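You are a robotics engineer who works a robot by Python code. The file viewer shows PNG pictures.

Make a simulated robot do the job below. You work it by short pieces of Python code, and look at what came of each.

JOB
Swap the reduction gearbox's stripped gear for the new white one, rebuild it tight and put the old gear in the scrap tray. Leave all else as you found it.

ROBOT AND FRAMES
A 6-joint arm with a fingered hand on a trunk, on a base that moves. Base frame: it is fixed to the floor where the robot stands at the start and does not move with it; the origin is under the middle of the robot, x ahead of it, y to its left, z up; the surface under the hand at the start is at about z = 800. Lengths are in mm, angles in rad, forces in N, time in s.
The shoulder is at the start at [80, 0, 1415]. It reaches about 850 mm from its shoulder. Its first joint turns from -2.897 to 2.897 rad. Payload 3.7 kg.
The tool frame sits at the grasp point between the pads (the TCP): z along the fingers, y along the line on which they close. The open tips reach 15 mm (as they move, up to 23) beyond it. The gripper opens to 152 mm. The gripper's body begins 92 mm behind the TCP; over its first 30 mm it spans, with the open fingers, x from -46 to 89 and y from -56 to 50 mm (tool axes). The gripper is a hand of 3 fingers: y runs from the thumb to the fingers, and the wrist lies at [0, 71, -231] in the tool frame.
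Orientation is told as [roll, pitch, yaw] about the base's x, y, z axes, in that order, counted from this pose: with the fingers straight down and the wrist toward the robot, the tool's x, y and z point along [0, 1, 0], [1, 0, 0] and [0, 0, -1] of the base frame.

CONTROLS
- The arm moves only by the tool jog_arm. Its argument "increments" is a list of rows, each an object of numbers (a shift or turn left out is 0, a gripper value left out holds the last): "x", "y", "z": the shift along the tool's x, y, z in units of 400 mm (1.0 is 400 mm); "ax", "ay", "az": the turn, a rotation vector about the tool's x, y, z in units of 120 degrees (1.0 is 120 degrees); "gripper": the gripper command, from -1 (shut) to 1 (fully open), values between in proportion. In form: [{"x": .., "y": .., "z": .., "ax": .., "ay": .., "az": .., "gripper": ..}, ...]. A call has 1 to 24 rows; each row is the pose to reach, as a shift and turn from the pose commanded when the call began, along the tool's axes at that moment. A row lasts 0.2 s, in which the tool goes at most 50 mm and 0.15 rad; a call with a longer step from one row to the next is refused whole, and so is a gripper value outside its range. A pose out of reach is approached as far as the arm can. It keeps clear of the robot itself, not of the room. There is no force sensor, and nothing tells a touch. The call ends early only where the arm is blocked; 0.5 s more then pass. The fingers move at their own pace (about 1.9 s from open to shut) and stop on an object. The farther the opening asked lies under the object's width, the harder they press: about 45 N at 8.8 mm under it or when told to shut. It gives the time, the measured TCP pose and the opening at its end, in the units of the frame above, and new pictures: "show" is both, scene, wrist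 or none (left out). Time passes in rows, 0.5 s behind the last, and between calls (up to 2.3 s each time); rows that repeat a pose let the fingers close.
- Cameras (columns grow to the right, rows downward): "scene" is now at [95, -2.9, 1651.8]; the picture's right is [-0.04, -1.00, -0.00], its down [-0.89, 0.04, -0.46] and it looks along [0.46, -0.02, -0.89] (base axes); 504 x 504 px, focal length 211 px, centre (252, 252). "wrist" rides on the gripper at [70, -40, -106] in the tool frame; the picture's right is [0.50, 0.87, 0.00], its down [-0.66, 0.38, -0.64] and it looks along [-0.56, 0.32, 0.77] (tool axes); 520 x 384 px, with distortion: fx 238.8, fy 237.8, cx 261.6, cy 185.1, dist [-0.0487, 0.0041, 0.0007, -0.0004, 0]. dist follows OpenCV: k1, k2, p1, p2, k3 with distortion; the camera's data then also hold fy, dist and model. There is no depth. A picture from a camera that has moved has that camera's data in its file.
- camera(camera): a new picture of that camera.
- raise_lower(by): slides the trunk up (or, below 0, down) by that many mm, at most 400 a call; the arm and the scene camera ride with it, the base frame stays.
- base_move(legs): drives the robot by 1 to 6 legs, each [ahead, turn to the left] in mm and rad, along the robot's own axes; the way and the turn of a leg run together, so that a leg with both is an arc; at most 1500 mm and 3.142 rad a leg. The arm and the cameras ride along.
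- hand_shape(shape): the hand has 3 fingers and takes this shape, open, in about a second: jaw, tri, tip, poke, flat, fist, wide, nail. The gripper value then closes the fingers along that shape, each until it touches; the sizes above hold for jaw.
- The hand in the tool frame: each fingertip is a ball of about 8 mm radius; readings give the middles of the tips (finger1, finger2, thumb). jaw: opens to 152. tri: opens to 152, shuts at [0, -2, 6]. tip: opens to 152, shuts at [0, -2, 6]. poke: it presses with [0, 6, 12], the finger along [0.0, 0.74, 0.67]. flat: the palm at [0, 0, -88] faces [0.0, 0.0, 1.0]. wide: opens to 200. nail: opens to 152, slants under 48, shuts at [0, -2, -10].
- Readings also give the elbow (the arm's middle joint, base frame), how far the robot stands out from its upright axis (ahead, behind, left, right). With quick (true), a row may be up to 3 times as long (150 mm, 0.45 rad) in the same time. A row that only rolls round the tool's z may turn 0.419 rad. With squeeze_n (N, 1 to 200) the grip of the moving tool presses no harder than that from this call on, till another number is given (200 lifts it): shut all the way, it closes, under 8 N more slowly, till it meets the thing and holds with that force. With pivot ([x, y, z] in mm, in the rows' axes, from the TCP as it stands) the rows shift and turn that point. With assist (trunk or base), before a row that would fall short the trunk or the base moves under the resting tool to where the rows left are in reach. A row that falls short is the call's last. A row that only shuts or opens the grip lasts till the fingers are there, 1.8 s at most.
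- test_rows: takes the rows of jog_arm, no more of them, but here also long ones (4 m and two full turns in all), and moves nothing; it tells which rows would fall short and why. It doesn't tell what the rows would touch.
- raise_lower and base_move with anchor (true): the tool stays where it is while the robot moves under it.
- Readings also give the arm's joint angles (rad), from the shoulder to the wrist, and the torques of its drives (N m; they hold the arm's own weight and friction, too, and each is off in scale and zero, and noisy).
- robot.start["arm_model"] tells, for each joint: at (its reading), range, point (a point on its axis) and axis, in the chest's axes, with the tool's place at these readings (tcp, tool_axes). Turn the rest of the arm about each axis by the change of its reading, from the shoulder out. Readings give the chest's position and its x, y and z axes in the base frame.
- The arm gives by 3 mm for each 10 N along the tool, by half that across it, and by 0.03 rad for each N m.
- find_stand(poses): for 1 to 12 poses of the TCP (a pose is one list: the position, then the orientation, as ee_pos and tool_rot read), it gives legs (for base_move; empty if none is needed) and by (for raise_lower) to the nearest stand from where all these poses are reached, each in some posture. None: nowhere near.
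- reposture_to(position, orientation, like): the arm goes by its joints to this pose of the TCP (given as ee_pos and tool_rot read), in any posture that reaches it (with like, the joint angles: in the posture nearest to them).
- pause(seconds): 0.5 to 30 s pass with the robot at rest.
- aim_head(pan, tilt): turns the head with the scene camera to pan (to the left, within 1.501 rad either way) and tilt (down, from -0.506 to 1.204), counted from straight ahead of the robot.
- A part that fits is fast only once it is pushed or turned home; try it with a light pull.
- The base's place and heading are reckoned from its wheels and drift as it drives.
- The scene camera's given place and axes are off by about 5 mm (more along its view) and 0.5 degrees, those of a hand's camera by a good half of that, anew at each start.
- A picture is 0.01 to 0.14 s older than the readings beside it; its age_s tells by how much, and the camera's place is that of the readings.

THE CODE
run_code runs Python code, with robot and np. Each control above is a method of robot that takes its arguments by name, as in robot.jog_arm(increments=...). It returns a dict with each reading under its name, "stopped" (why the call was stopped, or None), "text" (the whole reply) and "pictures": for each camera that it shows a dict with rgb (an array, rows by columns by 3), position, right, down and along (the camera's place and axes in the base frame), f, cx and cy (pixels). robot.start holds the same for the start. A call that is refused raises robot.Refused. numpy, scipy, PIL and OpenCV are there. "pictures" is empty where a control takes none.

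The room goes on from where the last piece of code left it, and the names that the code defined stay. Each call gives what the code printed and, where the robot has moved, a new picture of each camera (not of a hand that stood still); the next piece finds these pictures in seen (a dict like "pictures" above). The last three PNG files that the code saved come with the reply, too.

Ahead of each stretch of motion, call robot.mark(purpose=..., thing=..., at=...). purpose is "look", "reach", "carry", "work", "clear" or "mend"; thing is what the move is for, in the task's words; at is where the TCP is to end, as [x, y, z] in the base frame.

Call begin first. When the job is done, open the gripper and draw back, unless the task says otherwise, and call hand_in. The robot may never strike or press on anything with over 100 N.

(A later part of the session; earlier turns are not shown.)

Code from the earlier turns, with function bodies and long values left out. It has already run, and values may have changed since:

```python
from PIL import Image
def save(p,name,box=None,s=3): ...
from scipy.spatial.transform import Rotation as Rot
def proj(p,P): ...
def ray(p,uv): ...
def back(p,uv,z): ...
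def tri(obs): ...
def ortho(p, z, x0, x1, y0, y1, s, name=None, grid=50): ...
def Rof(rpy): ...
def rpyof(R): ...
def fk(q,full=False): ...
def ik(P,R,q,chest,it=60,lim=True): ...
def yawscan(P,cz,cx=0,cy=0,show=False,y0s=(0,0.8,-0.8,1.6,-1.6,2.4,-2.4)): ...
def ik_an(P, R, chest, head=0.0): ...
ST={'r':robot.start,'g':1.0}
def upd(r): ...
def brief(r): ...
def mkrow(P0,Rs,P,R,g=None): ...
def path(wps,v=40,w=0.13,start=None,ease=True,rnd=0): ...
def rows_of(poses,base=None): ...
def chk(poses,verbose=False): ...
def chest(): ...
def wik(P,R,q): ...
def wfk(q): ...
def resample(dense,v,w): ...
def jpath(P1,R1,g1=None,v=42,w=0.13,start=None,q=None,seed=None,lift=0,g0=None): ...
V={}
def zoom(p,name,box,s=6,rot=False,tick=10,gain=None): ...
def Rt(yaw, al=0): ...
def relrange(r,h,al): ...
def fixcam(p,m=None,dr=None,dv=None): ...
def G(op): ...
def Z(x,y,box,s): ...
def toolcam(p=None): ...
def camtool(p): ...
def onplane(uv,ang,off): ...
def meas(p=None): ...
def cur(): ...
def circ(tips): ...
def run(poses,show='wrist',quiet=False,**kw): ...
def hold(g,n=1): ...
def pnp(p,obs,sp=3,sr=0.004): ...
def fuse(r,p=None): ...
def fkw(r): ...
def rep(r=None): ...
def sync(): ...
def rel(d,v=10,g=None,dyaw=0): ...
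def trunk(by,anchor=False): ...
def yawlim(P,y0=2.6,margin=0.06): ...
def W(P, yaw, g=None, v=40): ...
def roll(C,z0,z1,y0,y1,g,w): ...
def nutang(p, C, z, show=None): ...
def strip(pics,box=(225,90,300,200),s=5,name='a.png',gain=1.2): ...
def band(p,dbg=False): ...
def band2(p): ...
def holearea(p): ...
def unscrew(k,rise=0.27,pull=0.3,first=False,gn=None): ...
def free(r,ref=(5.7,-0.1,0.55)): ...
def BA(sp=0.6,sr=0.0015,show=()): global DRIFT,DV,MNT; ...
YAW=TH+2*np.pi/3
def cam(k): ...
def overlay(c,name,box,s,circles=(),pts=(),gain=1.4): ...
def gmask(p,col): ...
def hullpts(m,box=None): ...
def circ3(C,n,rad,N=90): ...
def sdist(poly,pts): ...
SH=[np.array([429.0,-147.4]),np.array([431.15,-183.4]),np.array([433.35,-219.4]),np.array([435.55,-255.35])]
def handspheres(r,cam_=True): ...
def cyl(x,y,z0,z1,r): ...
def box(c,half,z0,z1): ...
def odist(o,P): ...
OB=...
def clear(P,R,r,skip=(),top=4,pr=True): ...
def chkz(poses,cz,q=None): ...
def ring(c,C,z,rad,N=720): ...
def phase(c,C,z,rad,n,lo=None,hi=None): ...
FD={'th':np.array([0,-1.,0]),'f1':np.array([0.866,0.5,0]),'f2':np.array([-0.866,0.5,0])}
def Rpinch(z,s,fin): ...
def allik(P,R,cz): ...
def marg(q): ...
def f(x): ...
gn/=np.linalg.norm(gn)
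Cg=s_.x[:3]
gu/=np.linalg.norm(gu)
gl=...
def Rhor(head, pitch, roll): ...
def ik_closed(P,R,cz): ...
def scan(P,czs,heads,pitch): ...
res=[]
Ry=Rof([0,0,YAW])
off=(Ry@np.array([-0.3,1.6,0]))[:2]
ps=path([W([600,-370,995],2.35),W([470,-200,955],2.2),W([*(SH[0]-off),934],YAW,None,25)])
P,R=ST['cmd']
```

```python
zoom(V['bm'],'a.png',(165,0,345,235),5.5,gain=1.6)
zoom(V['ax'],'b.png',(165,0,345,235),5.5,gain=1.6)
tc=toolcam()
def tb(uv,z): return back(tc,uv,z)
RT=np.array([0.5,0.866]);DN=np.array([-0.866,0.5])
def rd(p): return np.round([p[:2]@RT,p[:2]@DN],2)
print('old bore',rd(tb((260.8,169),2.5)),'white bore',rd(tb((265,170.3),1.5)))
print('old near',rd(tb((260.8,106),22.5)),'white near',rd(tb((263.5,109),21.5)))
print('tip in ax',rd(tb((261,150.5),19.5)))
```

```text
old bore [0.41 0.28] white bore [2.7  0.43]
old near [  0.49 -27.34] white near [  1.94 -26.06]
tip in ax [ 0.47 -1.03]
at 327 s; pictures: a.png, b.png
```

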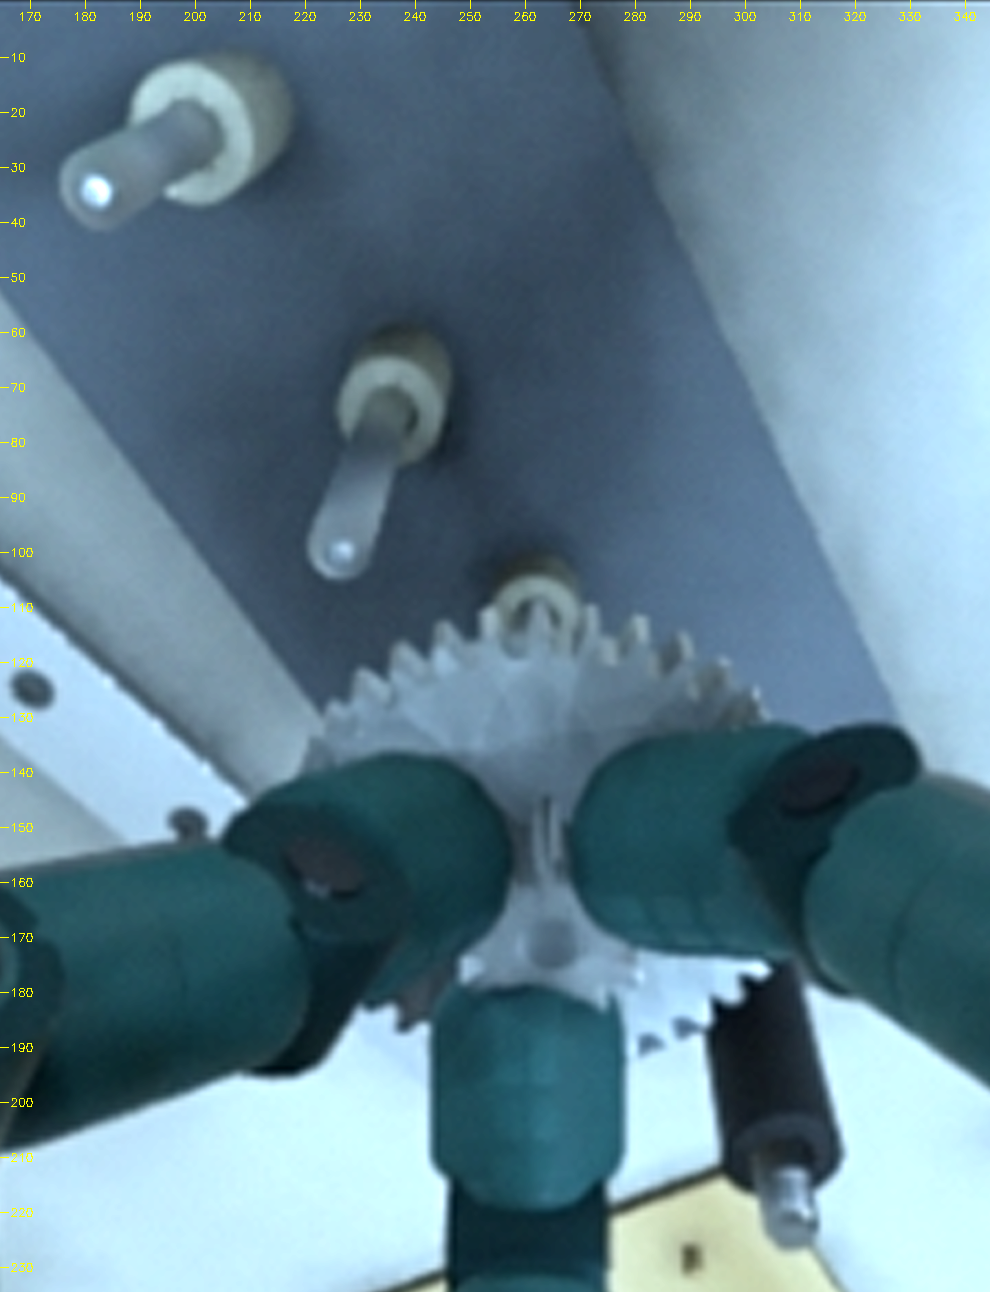

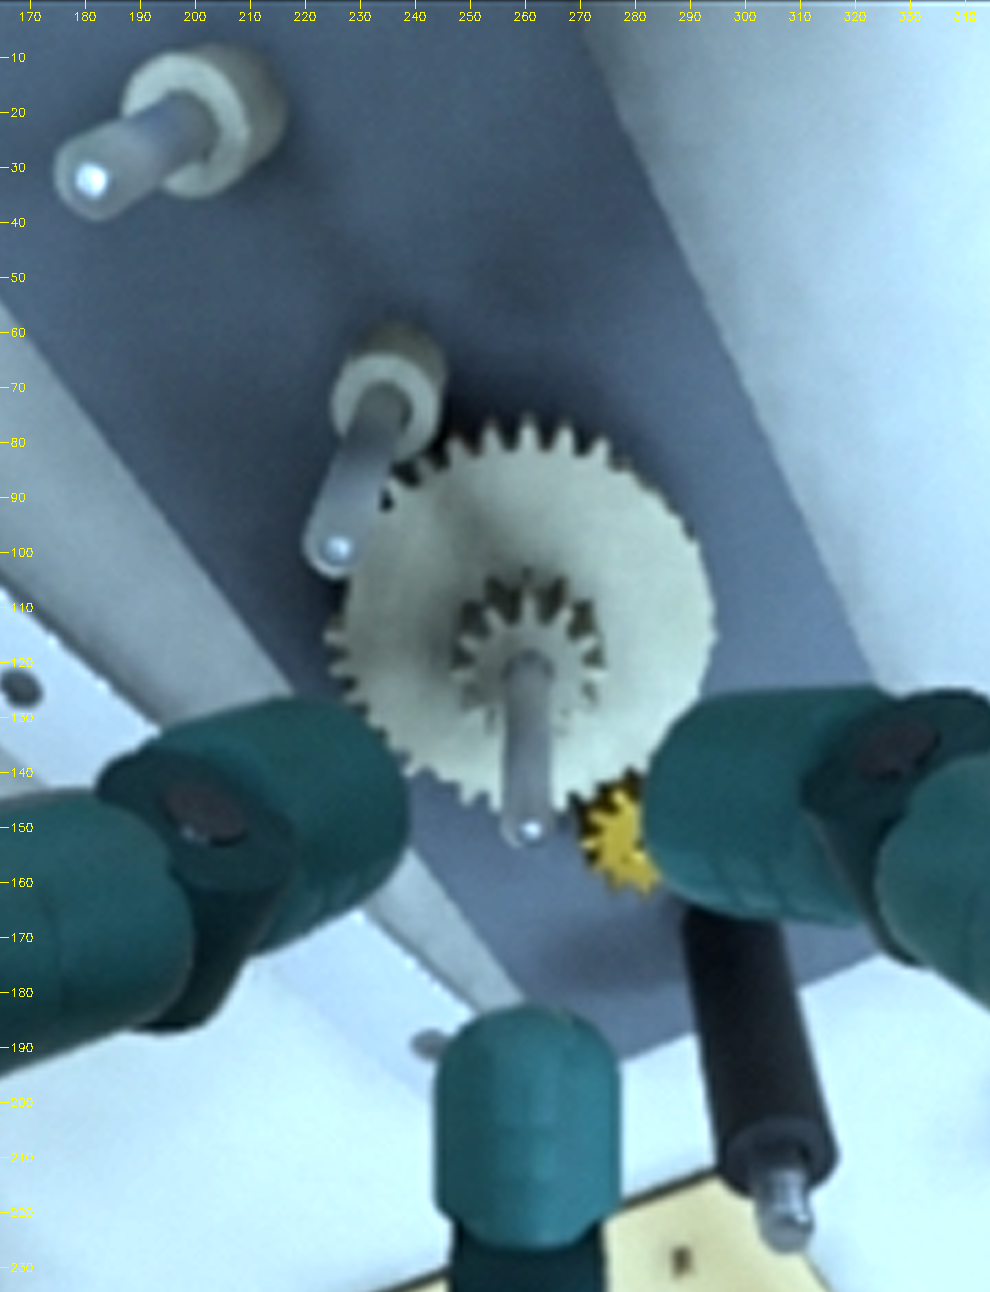

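```python
r=run(rel([0,-0.8,9.5],5));V['bn']=ST['pic']
zoom(V['bn'],'a.png',(210,95,320,200),12,gain=1.7)
zoom(V['bn'],'b.png',(165,0,345,235),5.5,gain=1.6);
```

```text
t 328.3 TCP [ 428.91 -149.18  920.18] err [-1.13 -1.68  2.48] rot err [-5.93  3.87 -4.44] fk err [-2.34 -1.98  4.16] [-8.38  4.58 -3.86] stop None
   gap 13.6 tips [[11.7, 6.4, 4.6], [-12.1, 6.4, 4.9], [0.0, -11.5, 4.8]] centre [-0.2  1.4] r 12.9 world [ 428.31 -147.91  915.41] tq [0.63, 7.42, 1.41, 5.01, -0.39, 0.19, 0.08] chest 1412.8
at 328 s; pictures: scene, wrist, a.png, b.png
```

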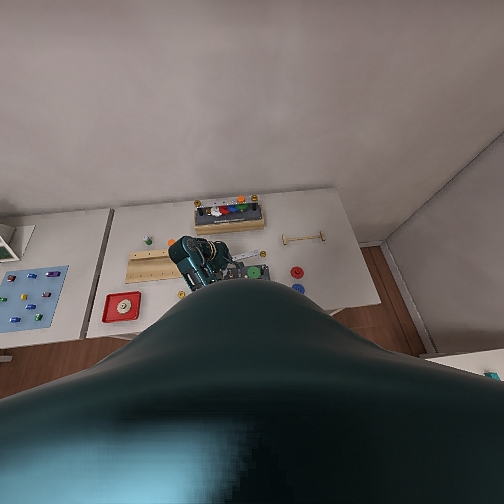

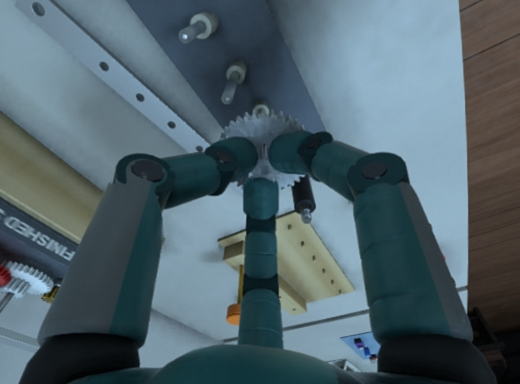

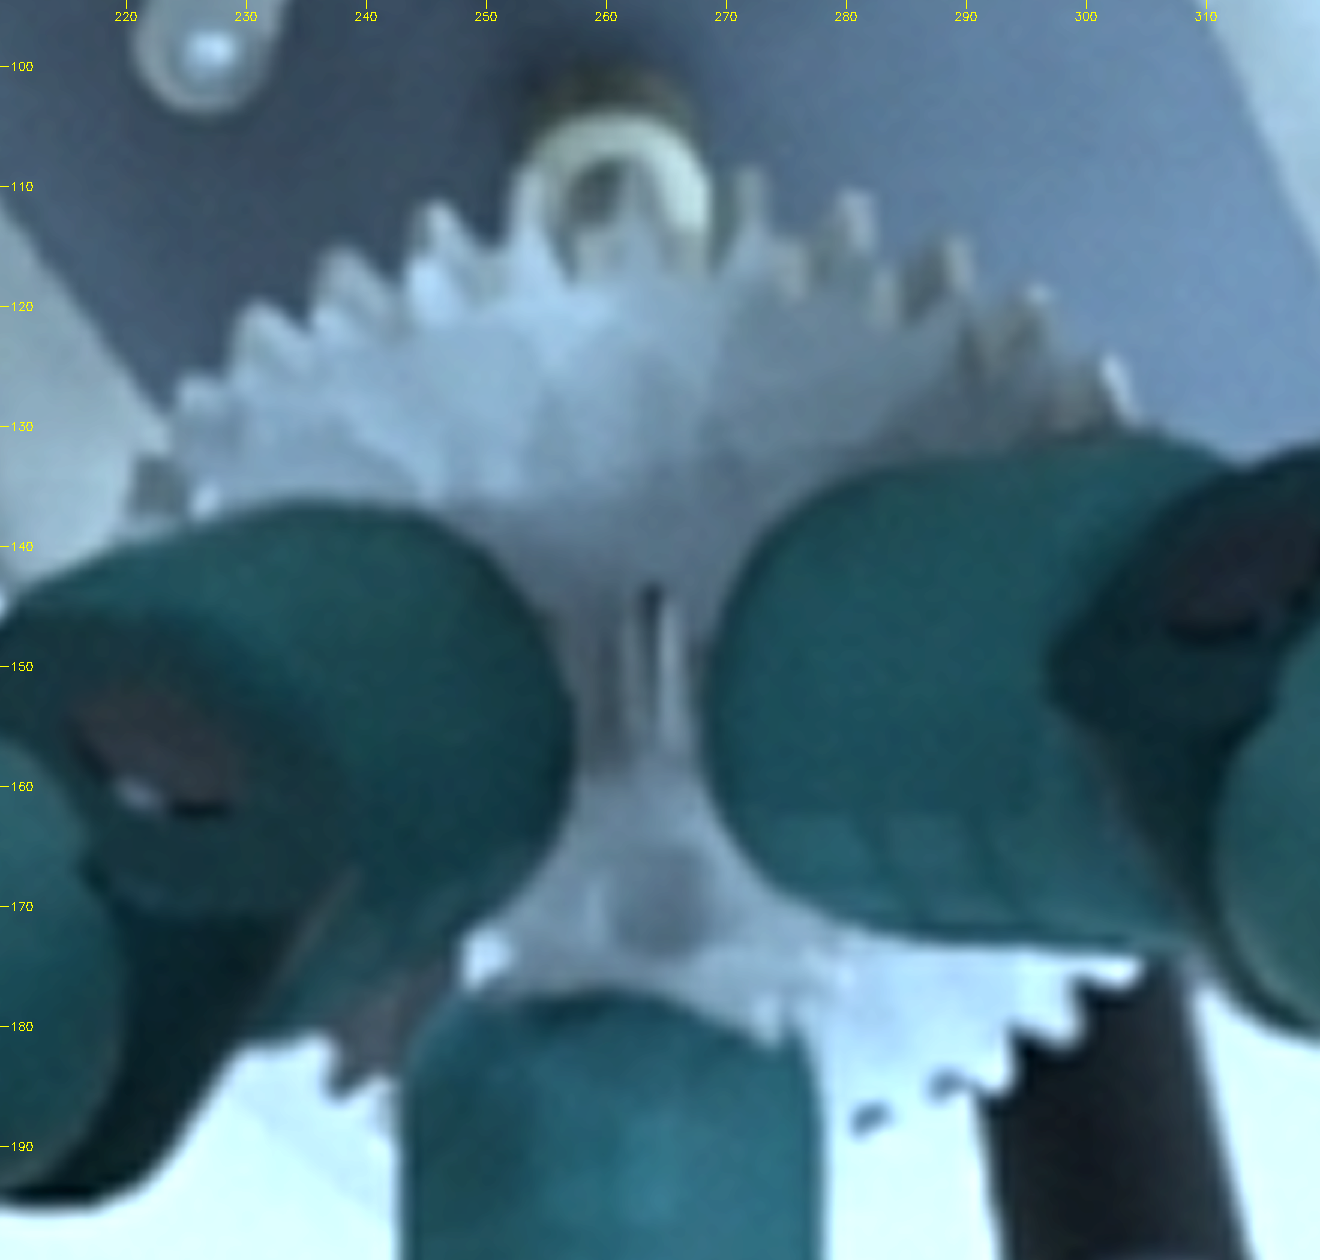

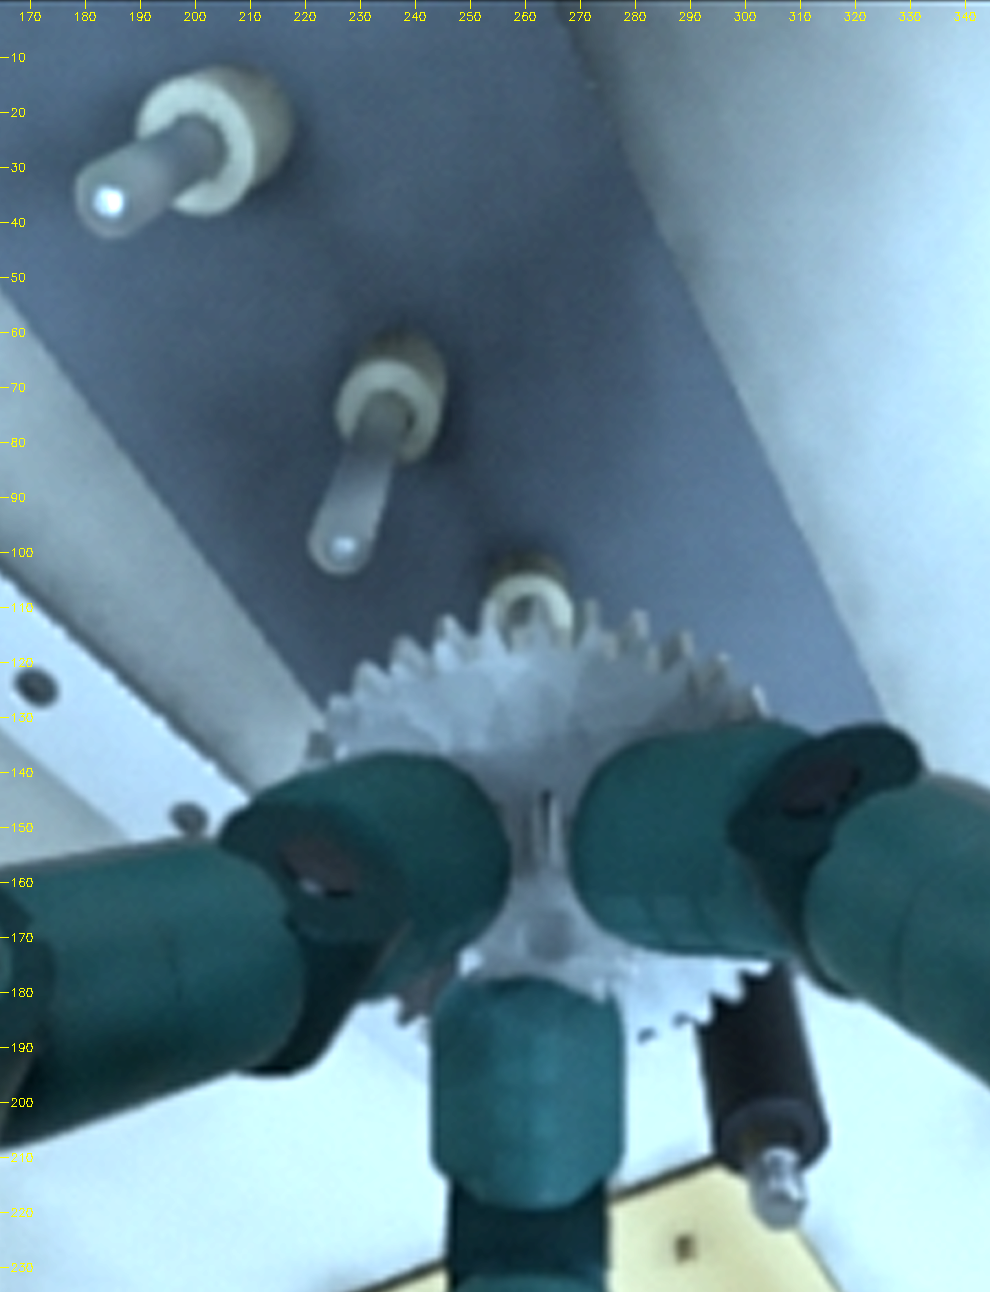

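```python
import inspect
p=V['bn']
print(camtool(p))
for k,obs in [('bn',dict(t3=(184.3,36.2),t2=(226.8,98.4),studL=(305.7,218.5),peg1=(289,226.3))),('ax',dict(t3=(181,32.2),t2=(225.8,99.2),t1=(261,150.5),studL=(307.3,223),peg1=(288.6,228.7)))]:
    Pn,Rn,d,res=pnp(V[k],obs);print(k,camtool(V[k])[0],Pn,rpyof(Rn),d,res.tolist())
print(ST['cmd'][0],rpyof(ST['cmd'][1]))
Image.fromarray(p['rgb']).resize((1040,768),Image.BICUBIC).save('a.png')
zoom(p,'b.png',(200,80,330,240),6)
```

```text
(array([ 428.91, -149.18,  920.18]), array([[-0.84, -0.55,  0.  ],
       [-0.55,  0.84, -0.  ],
       [ 0.  , -0.  , -1.  ]]))
bn [ 428.91 -149.18  920.18] [ 427.96 -149.11  921.45] [0.   0.01 2.16] [-0.9   0.47  1.56 -0.   -0.    0.  ] [[-0.7, -0.2], [0.9, 0.5], [0.0, -0.5], [-0.2, 0.1]]
ax [ 429.97 -147.25  913.45] [ 429.35 -147.44  914.43] [0.   0.   2.16] [-0.73  0.07  1.11 -0.   -0.    0.  ] [[-0.9, 0.1], [1.1, 0.3], [0.2, -0.4], [-0.2, -0.2], [-0.2, 0.2]]
[ 430.03 -147.5   917.7 ] [-0.01  0.    2.16]
at 328 s; pictures: a.png, b.png
```

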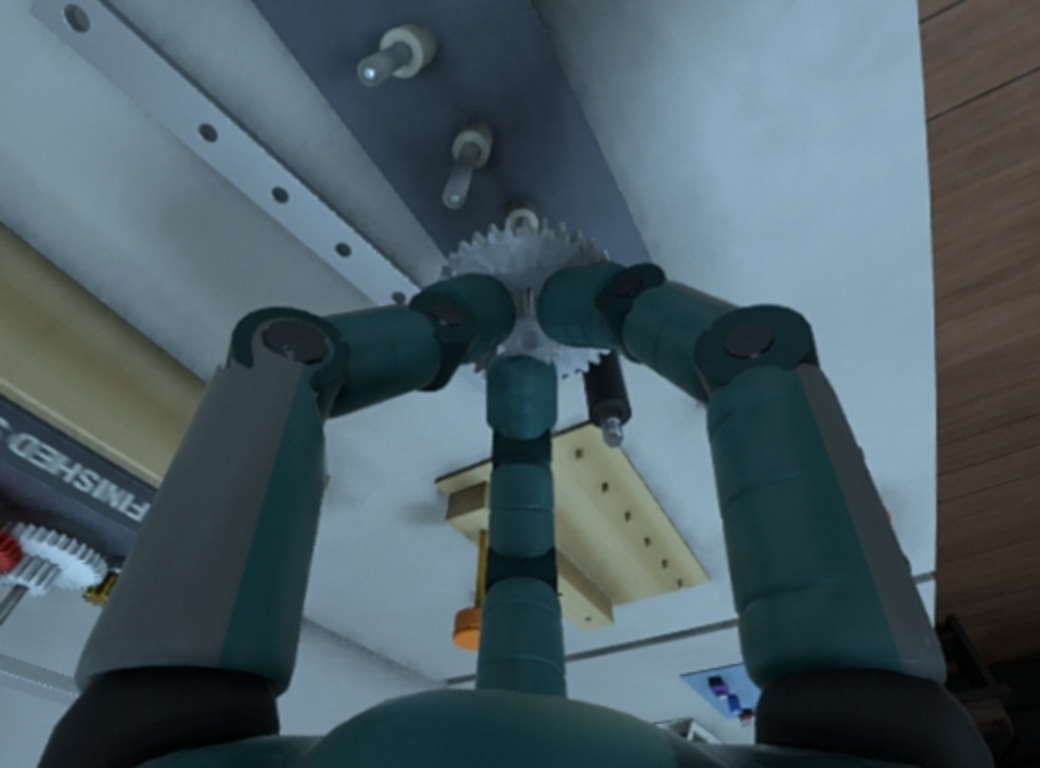

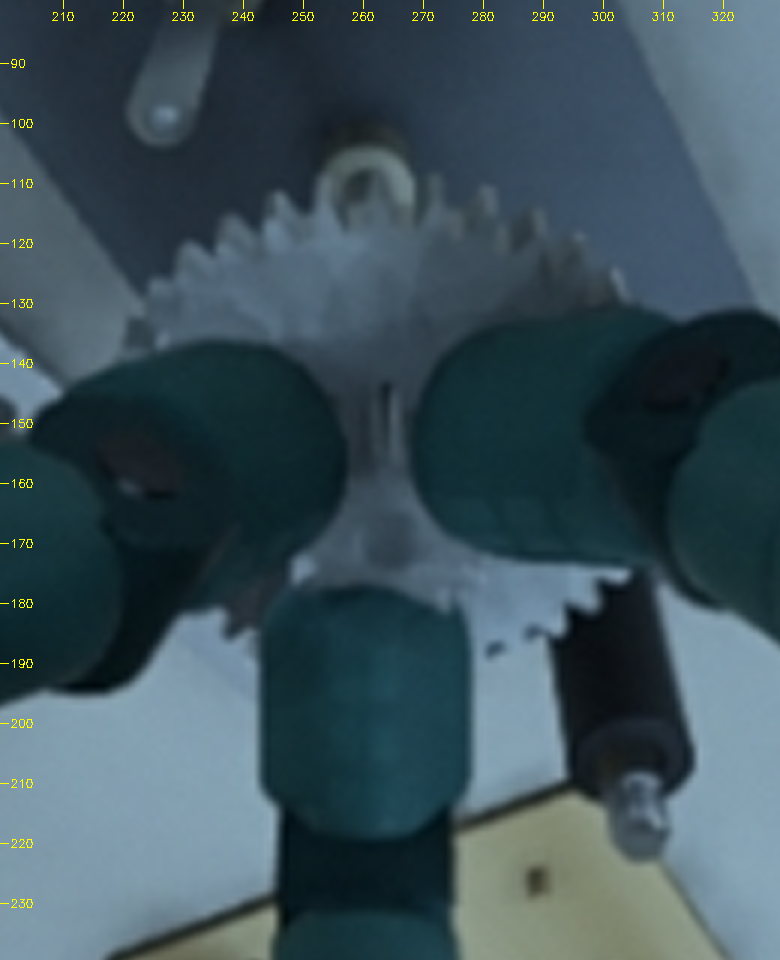

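```python
for k,obs in [('bn',dict(t3=(184.3,36.2),t2=(226.8,98.4),studL=(305.7,218.5),peg1=(289,226.3))),('ax',dict(t3=(181,32.2),t2=(225.8,99.2),t1=(261,150.5),studL=(307.3,223),peg1=(288.6,228.7)))]:
    Pn,Rn,d,res=pnp(V[k],obs)
    for z in (893,894,895):
        q=Rn.T@(np.array([*SH[0],z])-Pn);print(k,z,q,rd(q))
for z in (20,21,22):print('ax t1',z,rd(tb((261,150.5),z)))
for z in (0,2,4):print('bore',z,rd(tb((264.5,169.6),z)))
for z in (16,20,22.5):print('tooth',z,rd(tb((263.2,108),z)))
a=zoom(V['bn'],None,(210,90,320,200),8,gain=1.3)
b=zoom(V['ax'],None,(210,90,320,200),8,gain=1.3)
Image.fromarray(np.hstack([a,b])).save('a.png')
```

```text
bn 893 [-1.86  1.08 28.44] [0.   2.15]
bn 894 [-1.86  1.07 27.44] [-0.    2.14]
bn 895 [-1.86  1.06 26.44] [-0.01  2.14]
ax 893 [ 0.24  0.28 21.43] [ 0.36 -0.07]
ax 894 [ 0.24  0.28 20.43] [ 0.36 -0.07]
ax 895 [ 0.24  0.27 19.43] [ 0.36 -0.07]
ax t1 20 [ 0.47 -0.72]
ax t1 21 [ 0.46 -0.1 ]
ax t1 22 [0.45 0.52]
bore 0 [ 2.41 -1.15]
bore 2 [2.43 0.33]
bore 4 [2.45 1.8 ]
tooth 16 [  1.76 -28.85]
tooth 20 [  1.77 -27.23]
tooth 22.5 [  1.78 -26.22]
at 328 s; pictures: a.png
```

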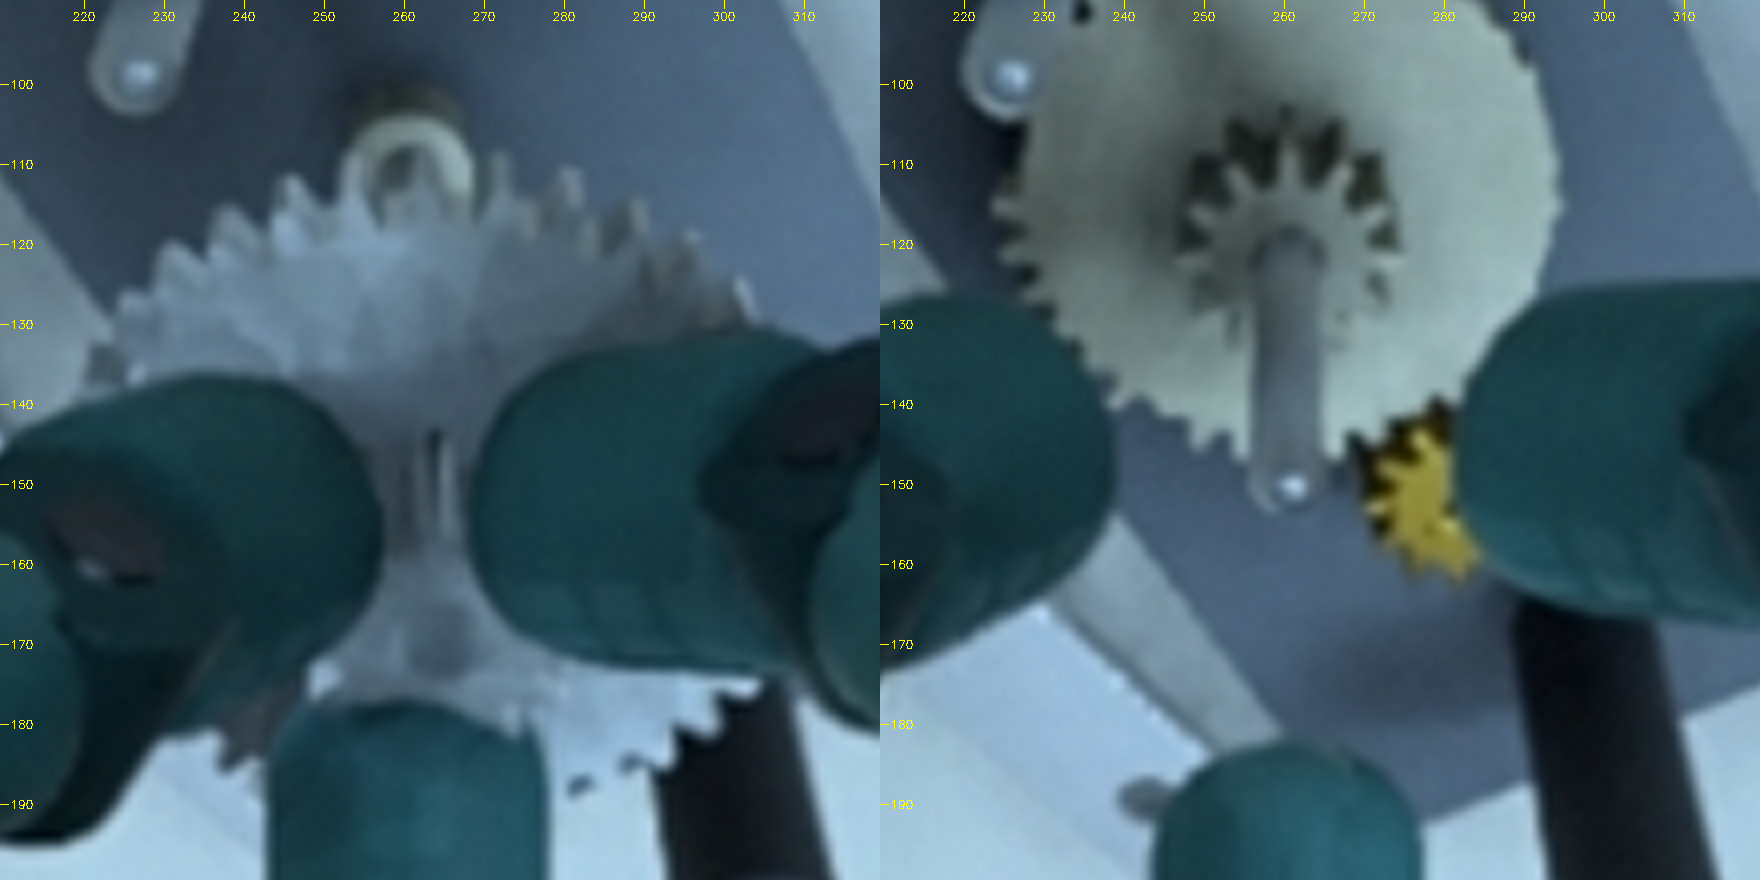

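```python
robot.mark(purpose='carry',thing='new white gear onto its shaft',at=[430,-148.7,857])
run(rel([2.0,0.35,-3],v=4),squeeze_n=15)
V['bo']=ST['pic']
a=zoom(V['bo'],'a.png',(170,20,330,240),6,gain=1.3)
```

```text
t 329.0 TCP [ 430.93 -148.78  916.66] err [-1.1  -1.63  1.96] rot err [-6.13  2.33 -5.09] fk err [-0.7  -2.01  4.98] [-5.94  1.19 -4.61] stop None
   gap 13.6 tips [[11.7, 6.4, 4.6], [-12.1, 6.4, 4.9], [0.0, -11.5, 4.8]] centre [-0.2  1.4] r 12.9 world [ 430.34 -147.51  911.89] tq [0.23, 6.69, 1.2, 4.99, -0.51, 0.16, 0.12] chest 1412.8
at 329 s; pictures: scene, wrist, a.png
```

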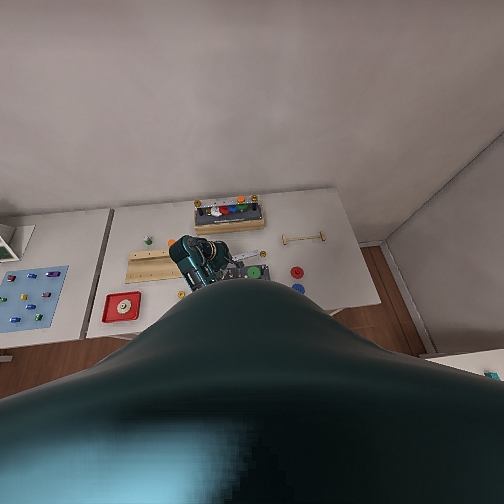

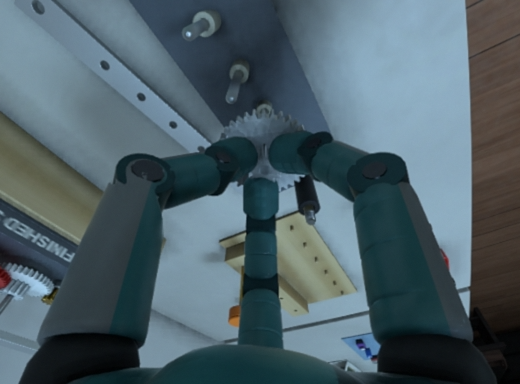

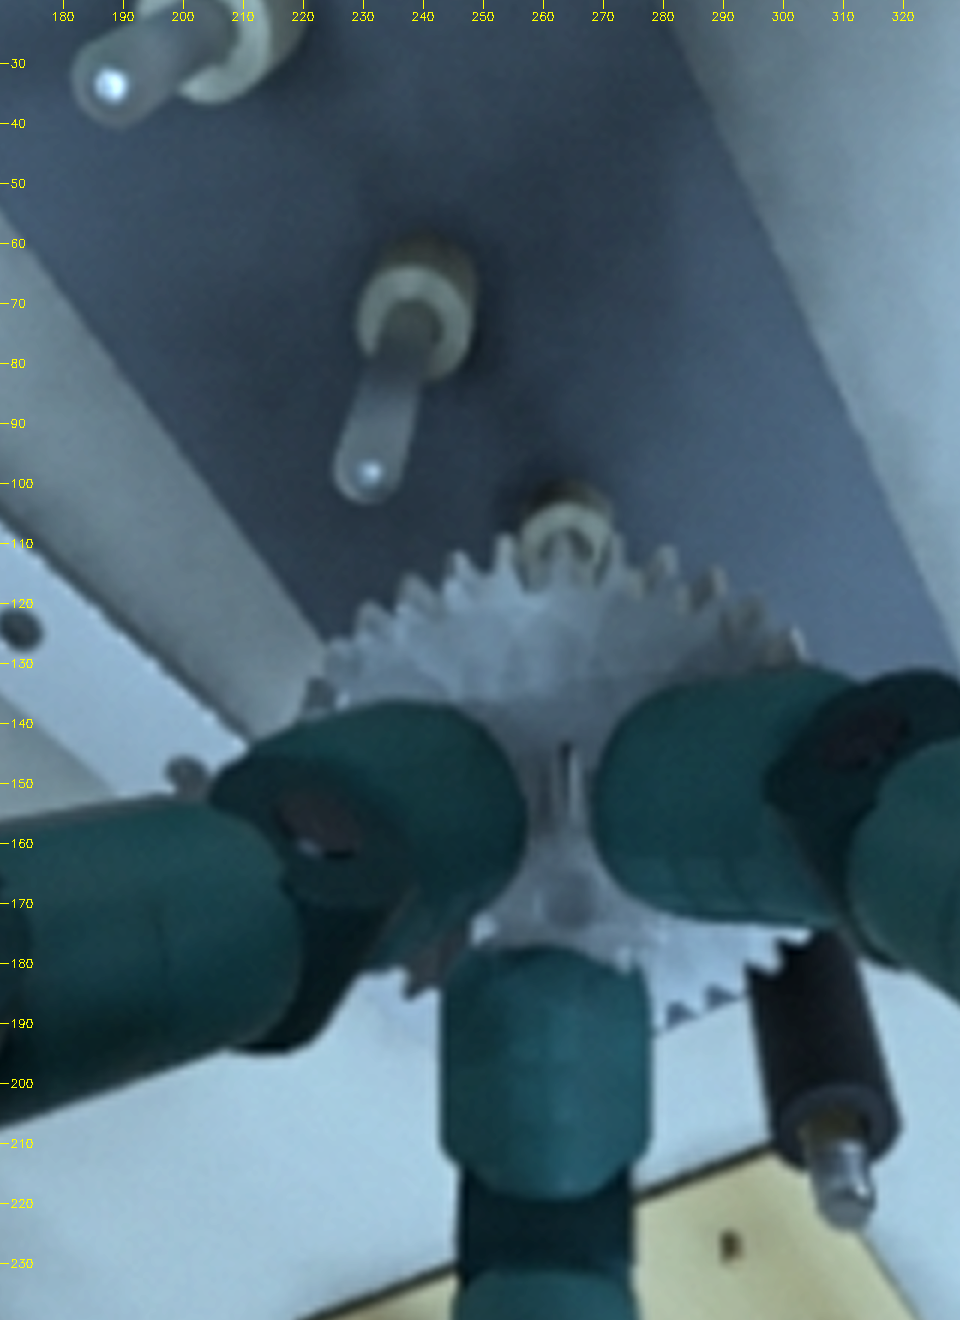

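```python
def shaftrel(p,obs,i,z=894):
    Pn,Rn,d,res=pnp(p,obs);q=Rn.T@(np.array([*SH[i],z])-Pn);print('TCP',Pn,'shaft in tool',q,'right/down',rd(q),res.tolist());return Pn,Rn
shaftrel(V['bo'],dict(t3=(187.6,33.7),t2=(230.8,97.8),studL=(310.6,219.3),peg1=(291.2,227)),0)
```

```text
TCP [ 431.11 -149.08  918.79] shaft in tool [ 0.8   2.72 24.77] right/down [2.76 0.67] [[-0.6, -0.2], [1.0, 0.3], [-0.4, -0.2], [0.2, 0.0]]
at 329 s; pictures: none, as the robot has not moved
```

```python
ps=rel([-0.6,0.3,-1.5],v=3);P,R,g=ps[-1]
ps+=path([(P+[0,0,-6.5],R,-1,2.2)],start=(P,R))
run(ps,squeeze_n=15)
V['bp']=ST['pic']
a=zoom(V['bp'],'a.png',(170,20,330,240),6,gain=1.3)
```

```text
t 330.3 TCP [ 430.07 -149.35  908.81] err [-1.36 -2.5   2.11] rot err [-5.48  1.84 -3.59] fk err [-1.84 -2.2   3.84] [-6.92  2.68 -3.69] stop None
   gap 12.9 tips [[11.7, 6.4, 4.6], [-12.1, 6.4, 4.9], [0.0, -11.5, 4.8]] centre [-0.2  1.4] r 12.9 world [ 429.48 -148.08  904.04] tq [0.11, 6.55, 1.26, 5.31, -0.48, 0.13, 0.1] chest 1412.8
at 330 s; pictures: scene, wrist, a.png
```

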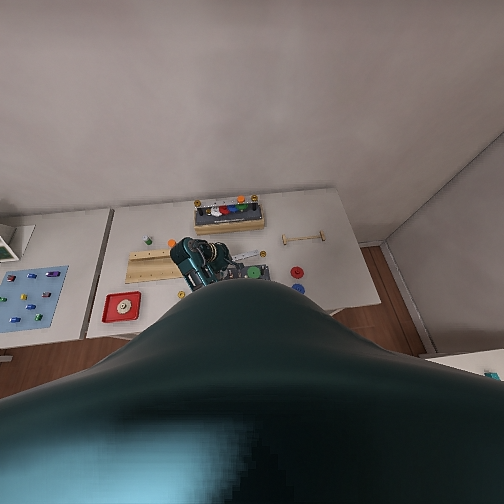

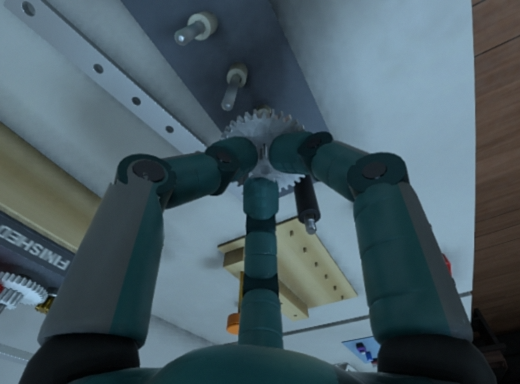

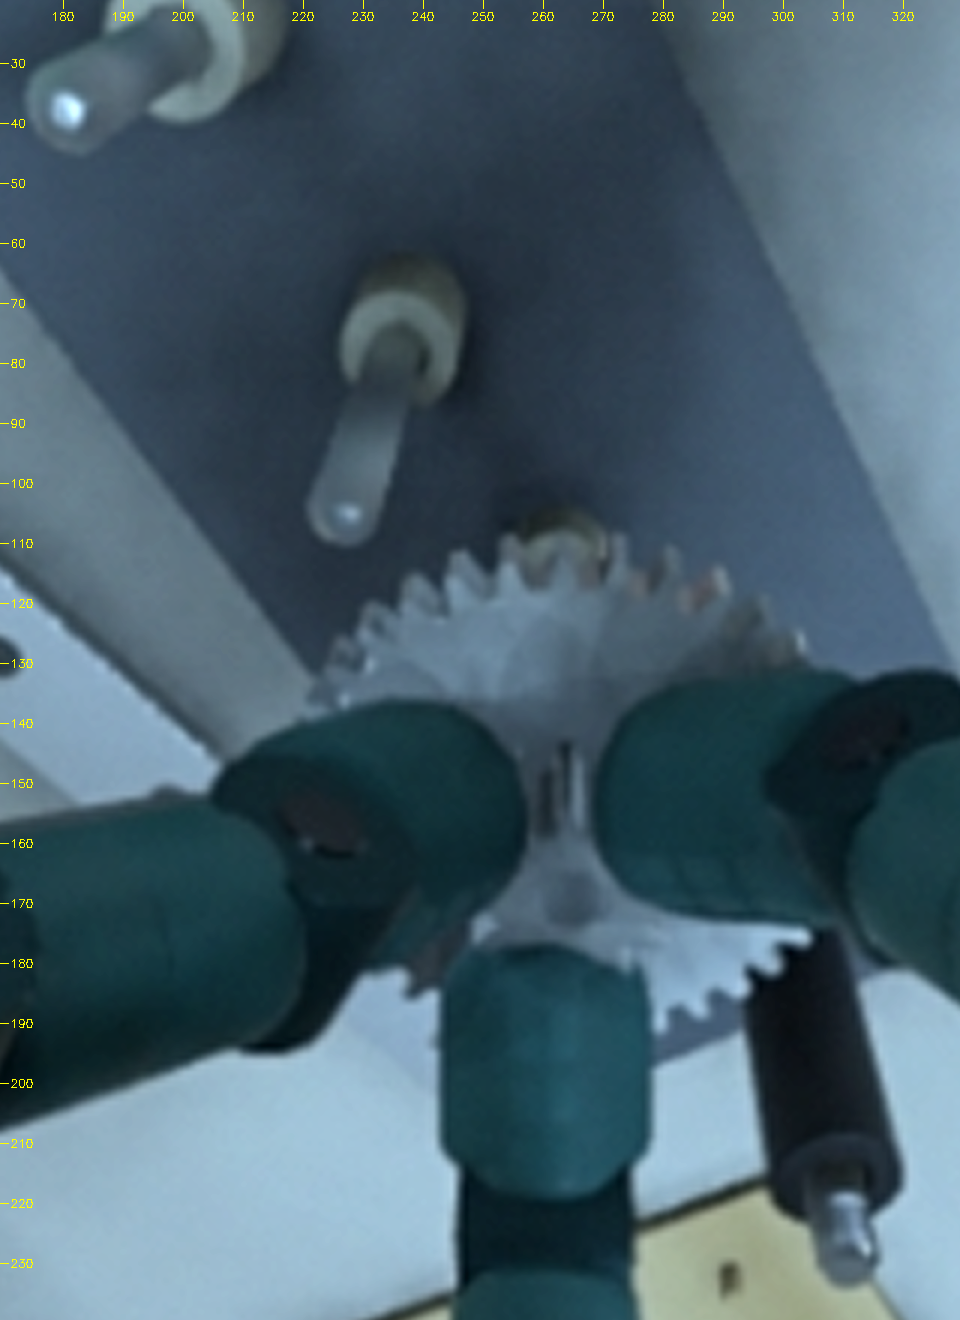

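```python
run(rel([0,0,-42],v=9),squeeze_n=15)
V['bq']=ST['pic']
a=zoom(V['bq'],'a.png',(170,60,350,240),6,gain=1.3)
```

```text
t 331.8 TCP [ 429.19 -149.05  865.41] err [-2.24 -2.2   0.71] rot err [-5.24  2.57 -4.19] fk err [-3.14 -2.36  3.25] [-8.13  3.65 -3.38] stop None
   gap 13.0 tips [[11.7, 6.4, 4.6], [-12.1, 6.4, 4.9], [0.0, -11.5, 4.8]] centre [-0.2  1.4] r 12.9 world [ 428.6  -147.78  860.64] tq [-0.14, 5.74, 0.69, 5.49, -0.19, -0.1, 0.0] chest 1412.8
at 332 s; pictures: scene, wrist, a.png
```

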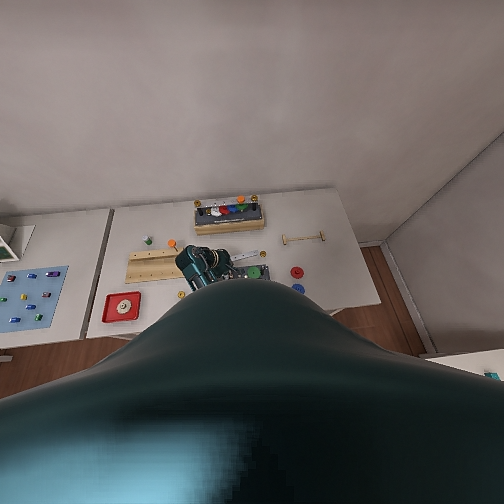

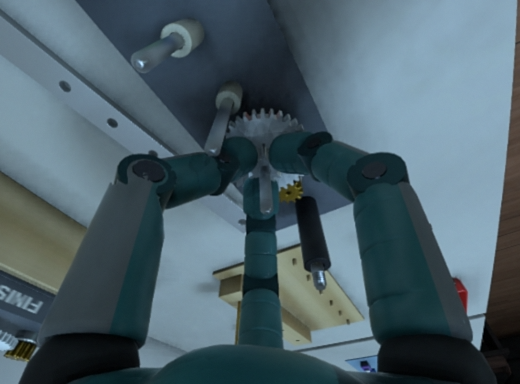

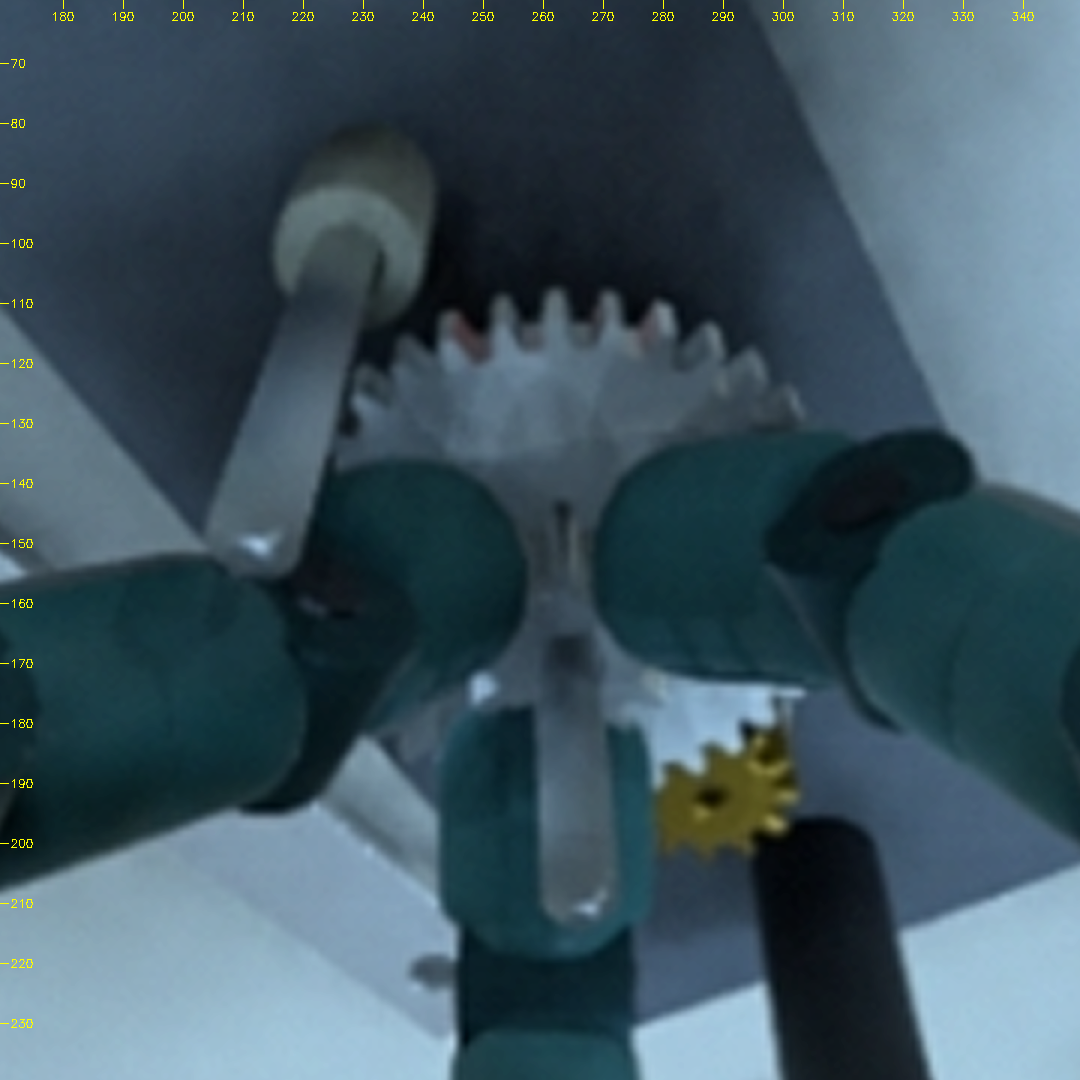

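```python
run(rel([0.4,0,-10.5],v=3.5),squeeze_n=15)
V['br']=ST['pic']
a=zoom(V['br'],'a.png',(170,60,350,240),6,gain=1.3)
print([k for k in V])
```

```text
t 333.1 TCP [ 430.79 -148.83  857.47] err [-1.04 -1.98  3.27] rot err [-6.37  2.44 -4.18] fk err [-1.81 -2.59  4.95] [-6.8   3.46 -4.78] stop None
   gap 12.9 tips [[11.7, 6.4, 4.6], [-12.1, 6.4, 4.9], [0.0, -11.5, 4.8]] centre [-0.2  1.4] r 12.9 world [ 430.2  -147.56  852.7 ] tq [0.59, 5.09, 1.5, 4.2, -0.03, 0.0, 0.07] chest 1412.9
['a', 'b', 'c', 'd', 'e', 'f', 'g', 'h', 'i', 'j', 'k', 'l', 'm', 'n', 'o', 'p', 'q', 'r', 's', 't', 'u', 'v0', 'v1', 'v2', 'v3', 'w0', 'w1', 'x0', 'x1', 'x2', 'y', 'z', 'aa', 'ab', 'ac', 'ad', 'ae', 'af', 'ag', 'ah', 'ai', 'aj', 'ak', 'al', 'am', 'an', 'ao', 'ap', 'aq', 'ar', 'as', 'at', 'au', 'av', 'aw', 'ax', 'ay', 'az', 'ba', 'bb', 'bc', 'bd', 'be', 'bf', 'bg', 'bh', 'bi', 'bj', 'bk', 'bl', 'bm', 'bn', 'bo', 'bp', 'bq', 'br']
at 333 s; pictures: scene, wrist, a.png
```

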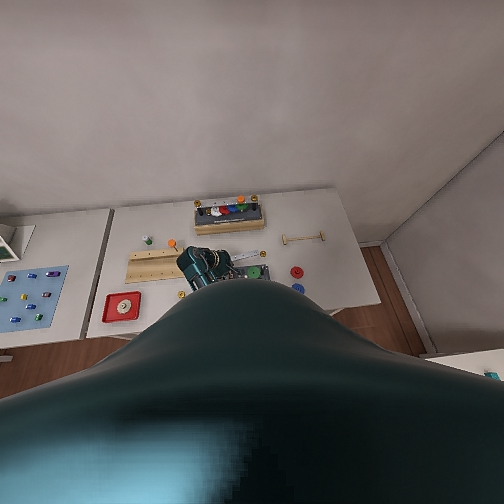

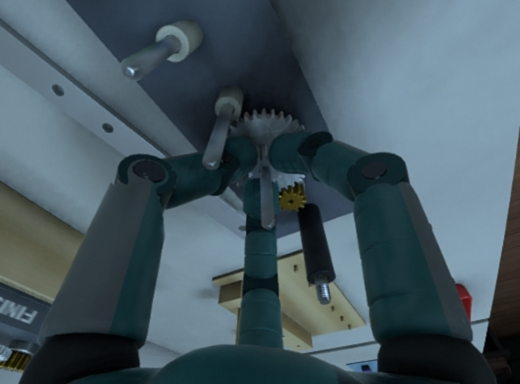

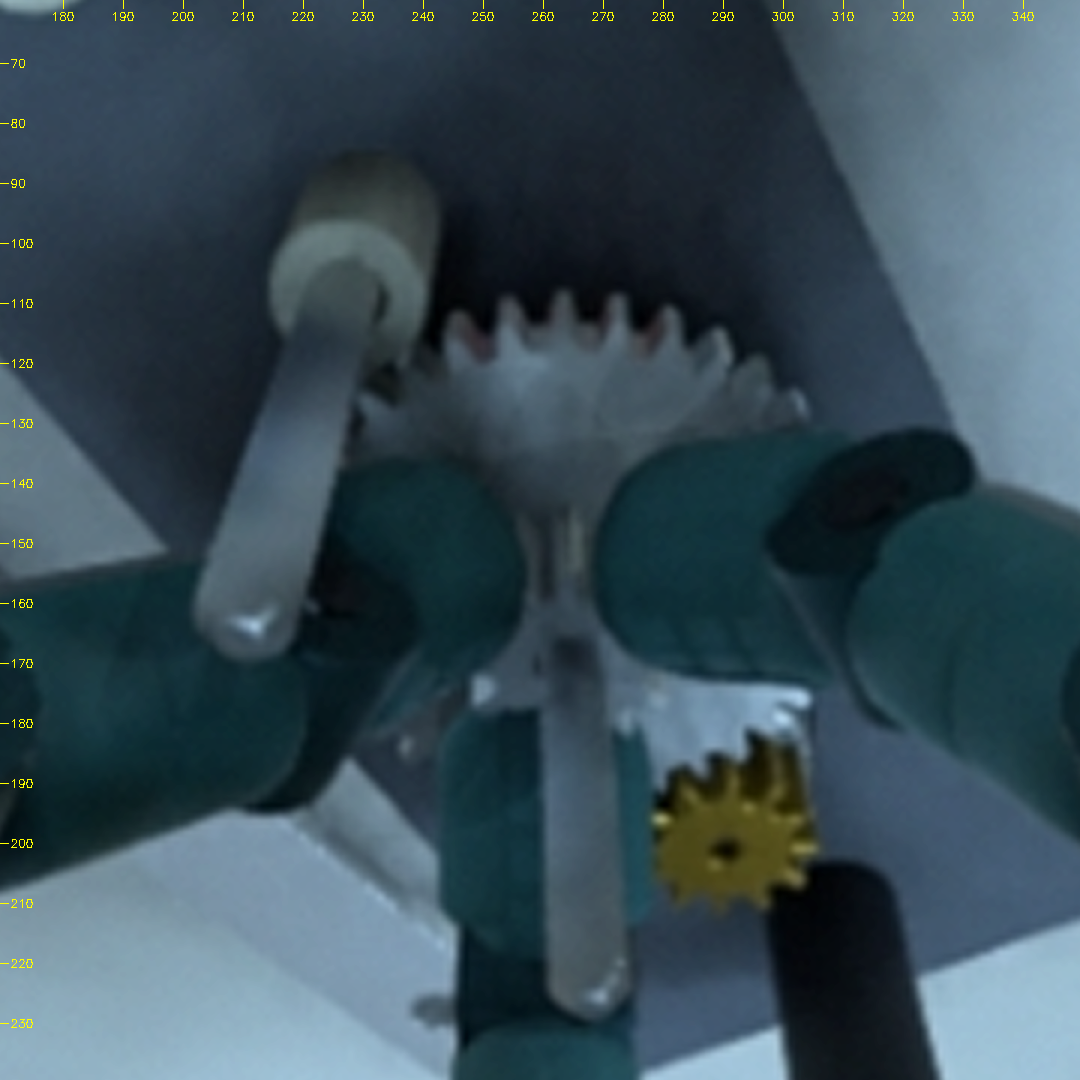

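```python
for k in ['ax','ay','az','ba','bb']: print(k,camtool(V[k])[0])
ks=[k for k in ['ay','az','ba'] if camtool(V[k])[0][2]<865]
Image.fromarray(np.hstack([zoom(V[k],None,(190,70,340,240),5,gain=1.4) for k in ks[:1]+['br']])).save('a.png')
```

```text
ax [ 429.97 -147.25  913.45]
ay [ 429.45 -147.86  856.68]
az [ 429.36 -147.26  857.15]
ba [ 429.63 -148.21  865.13]
bb [ 428.59 -147.53  934.41]
at 333 s; pictures: a.png
```

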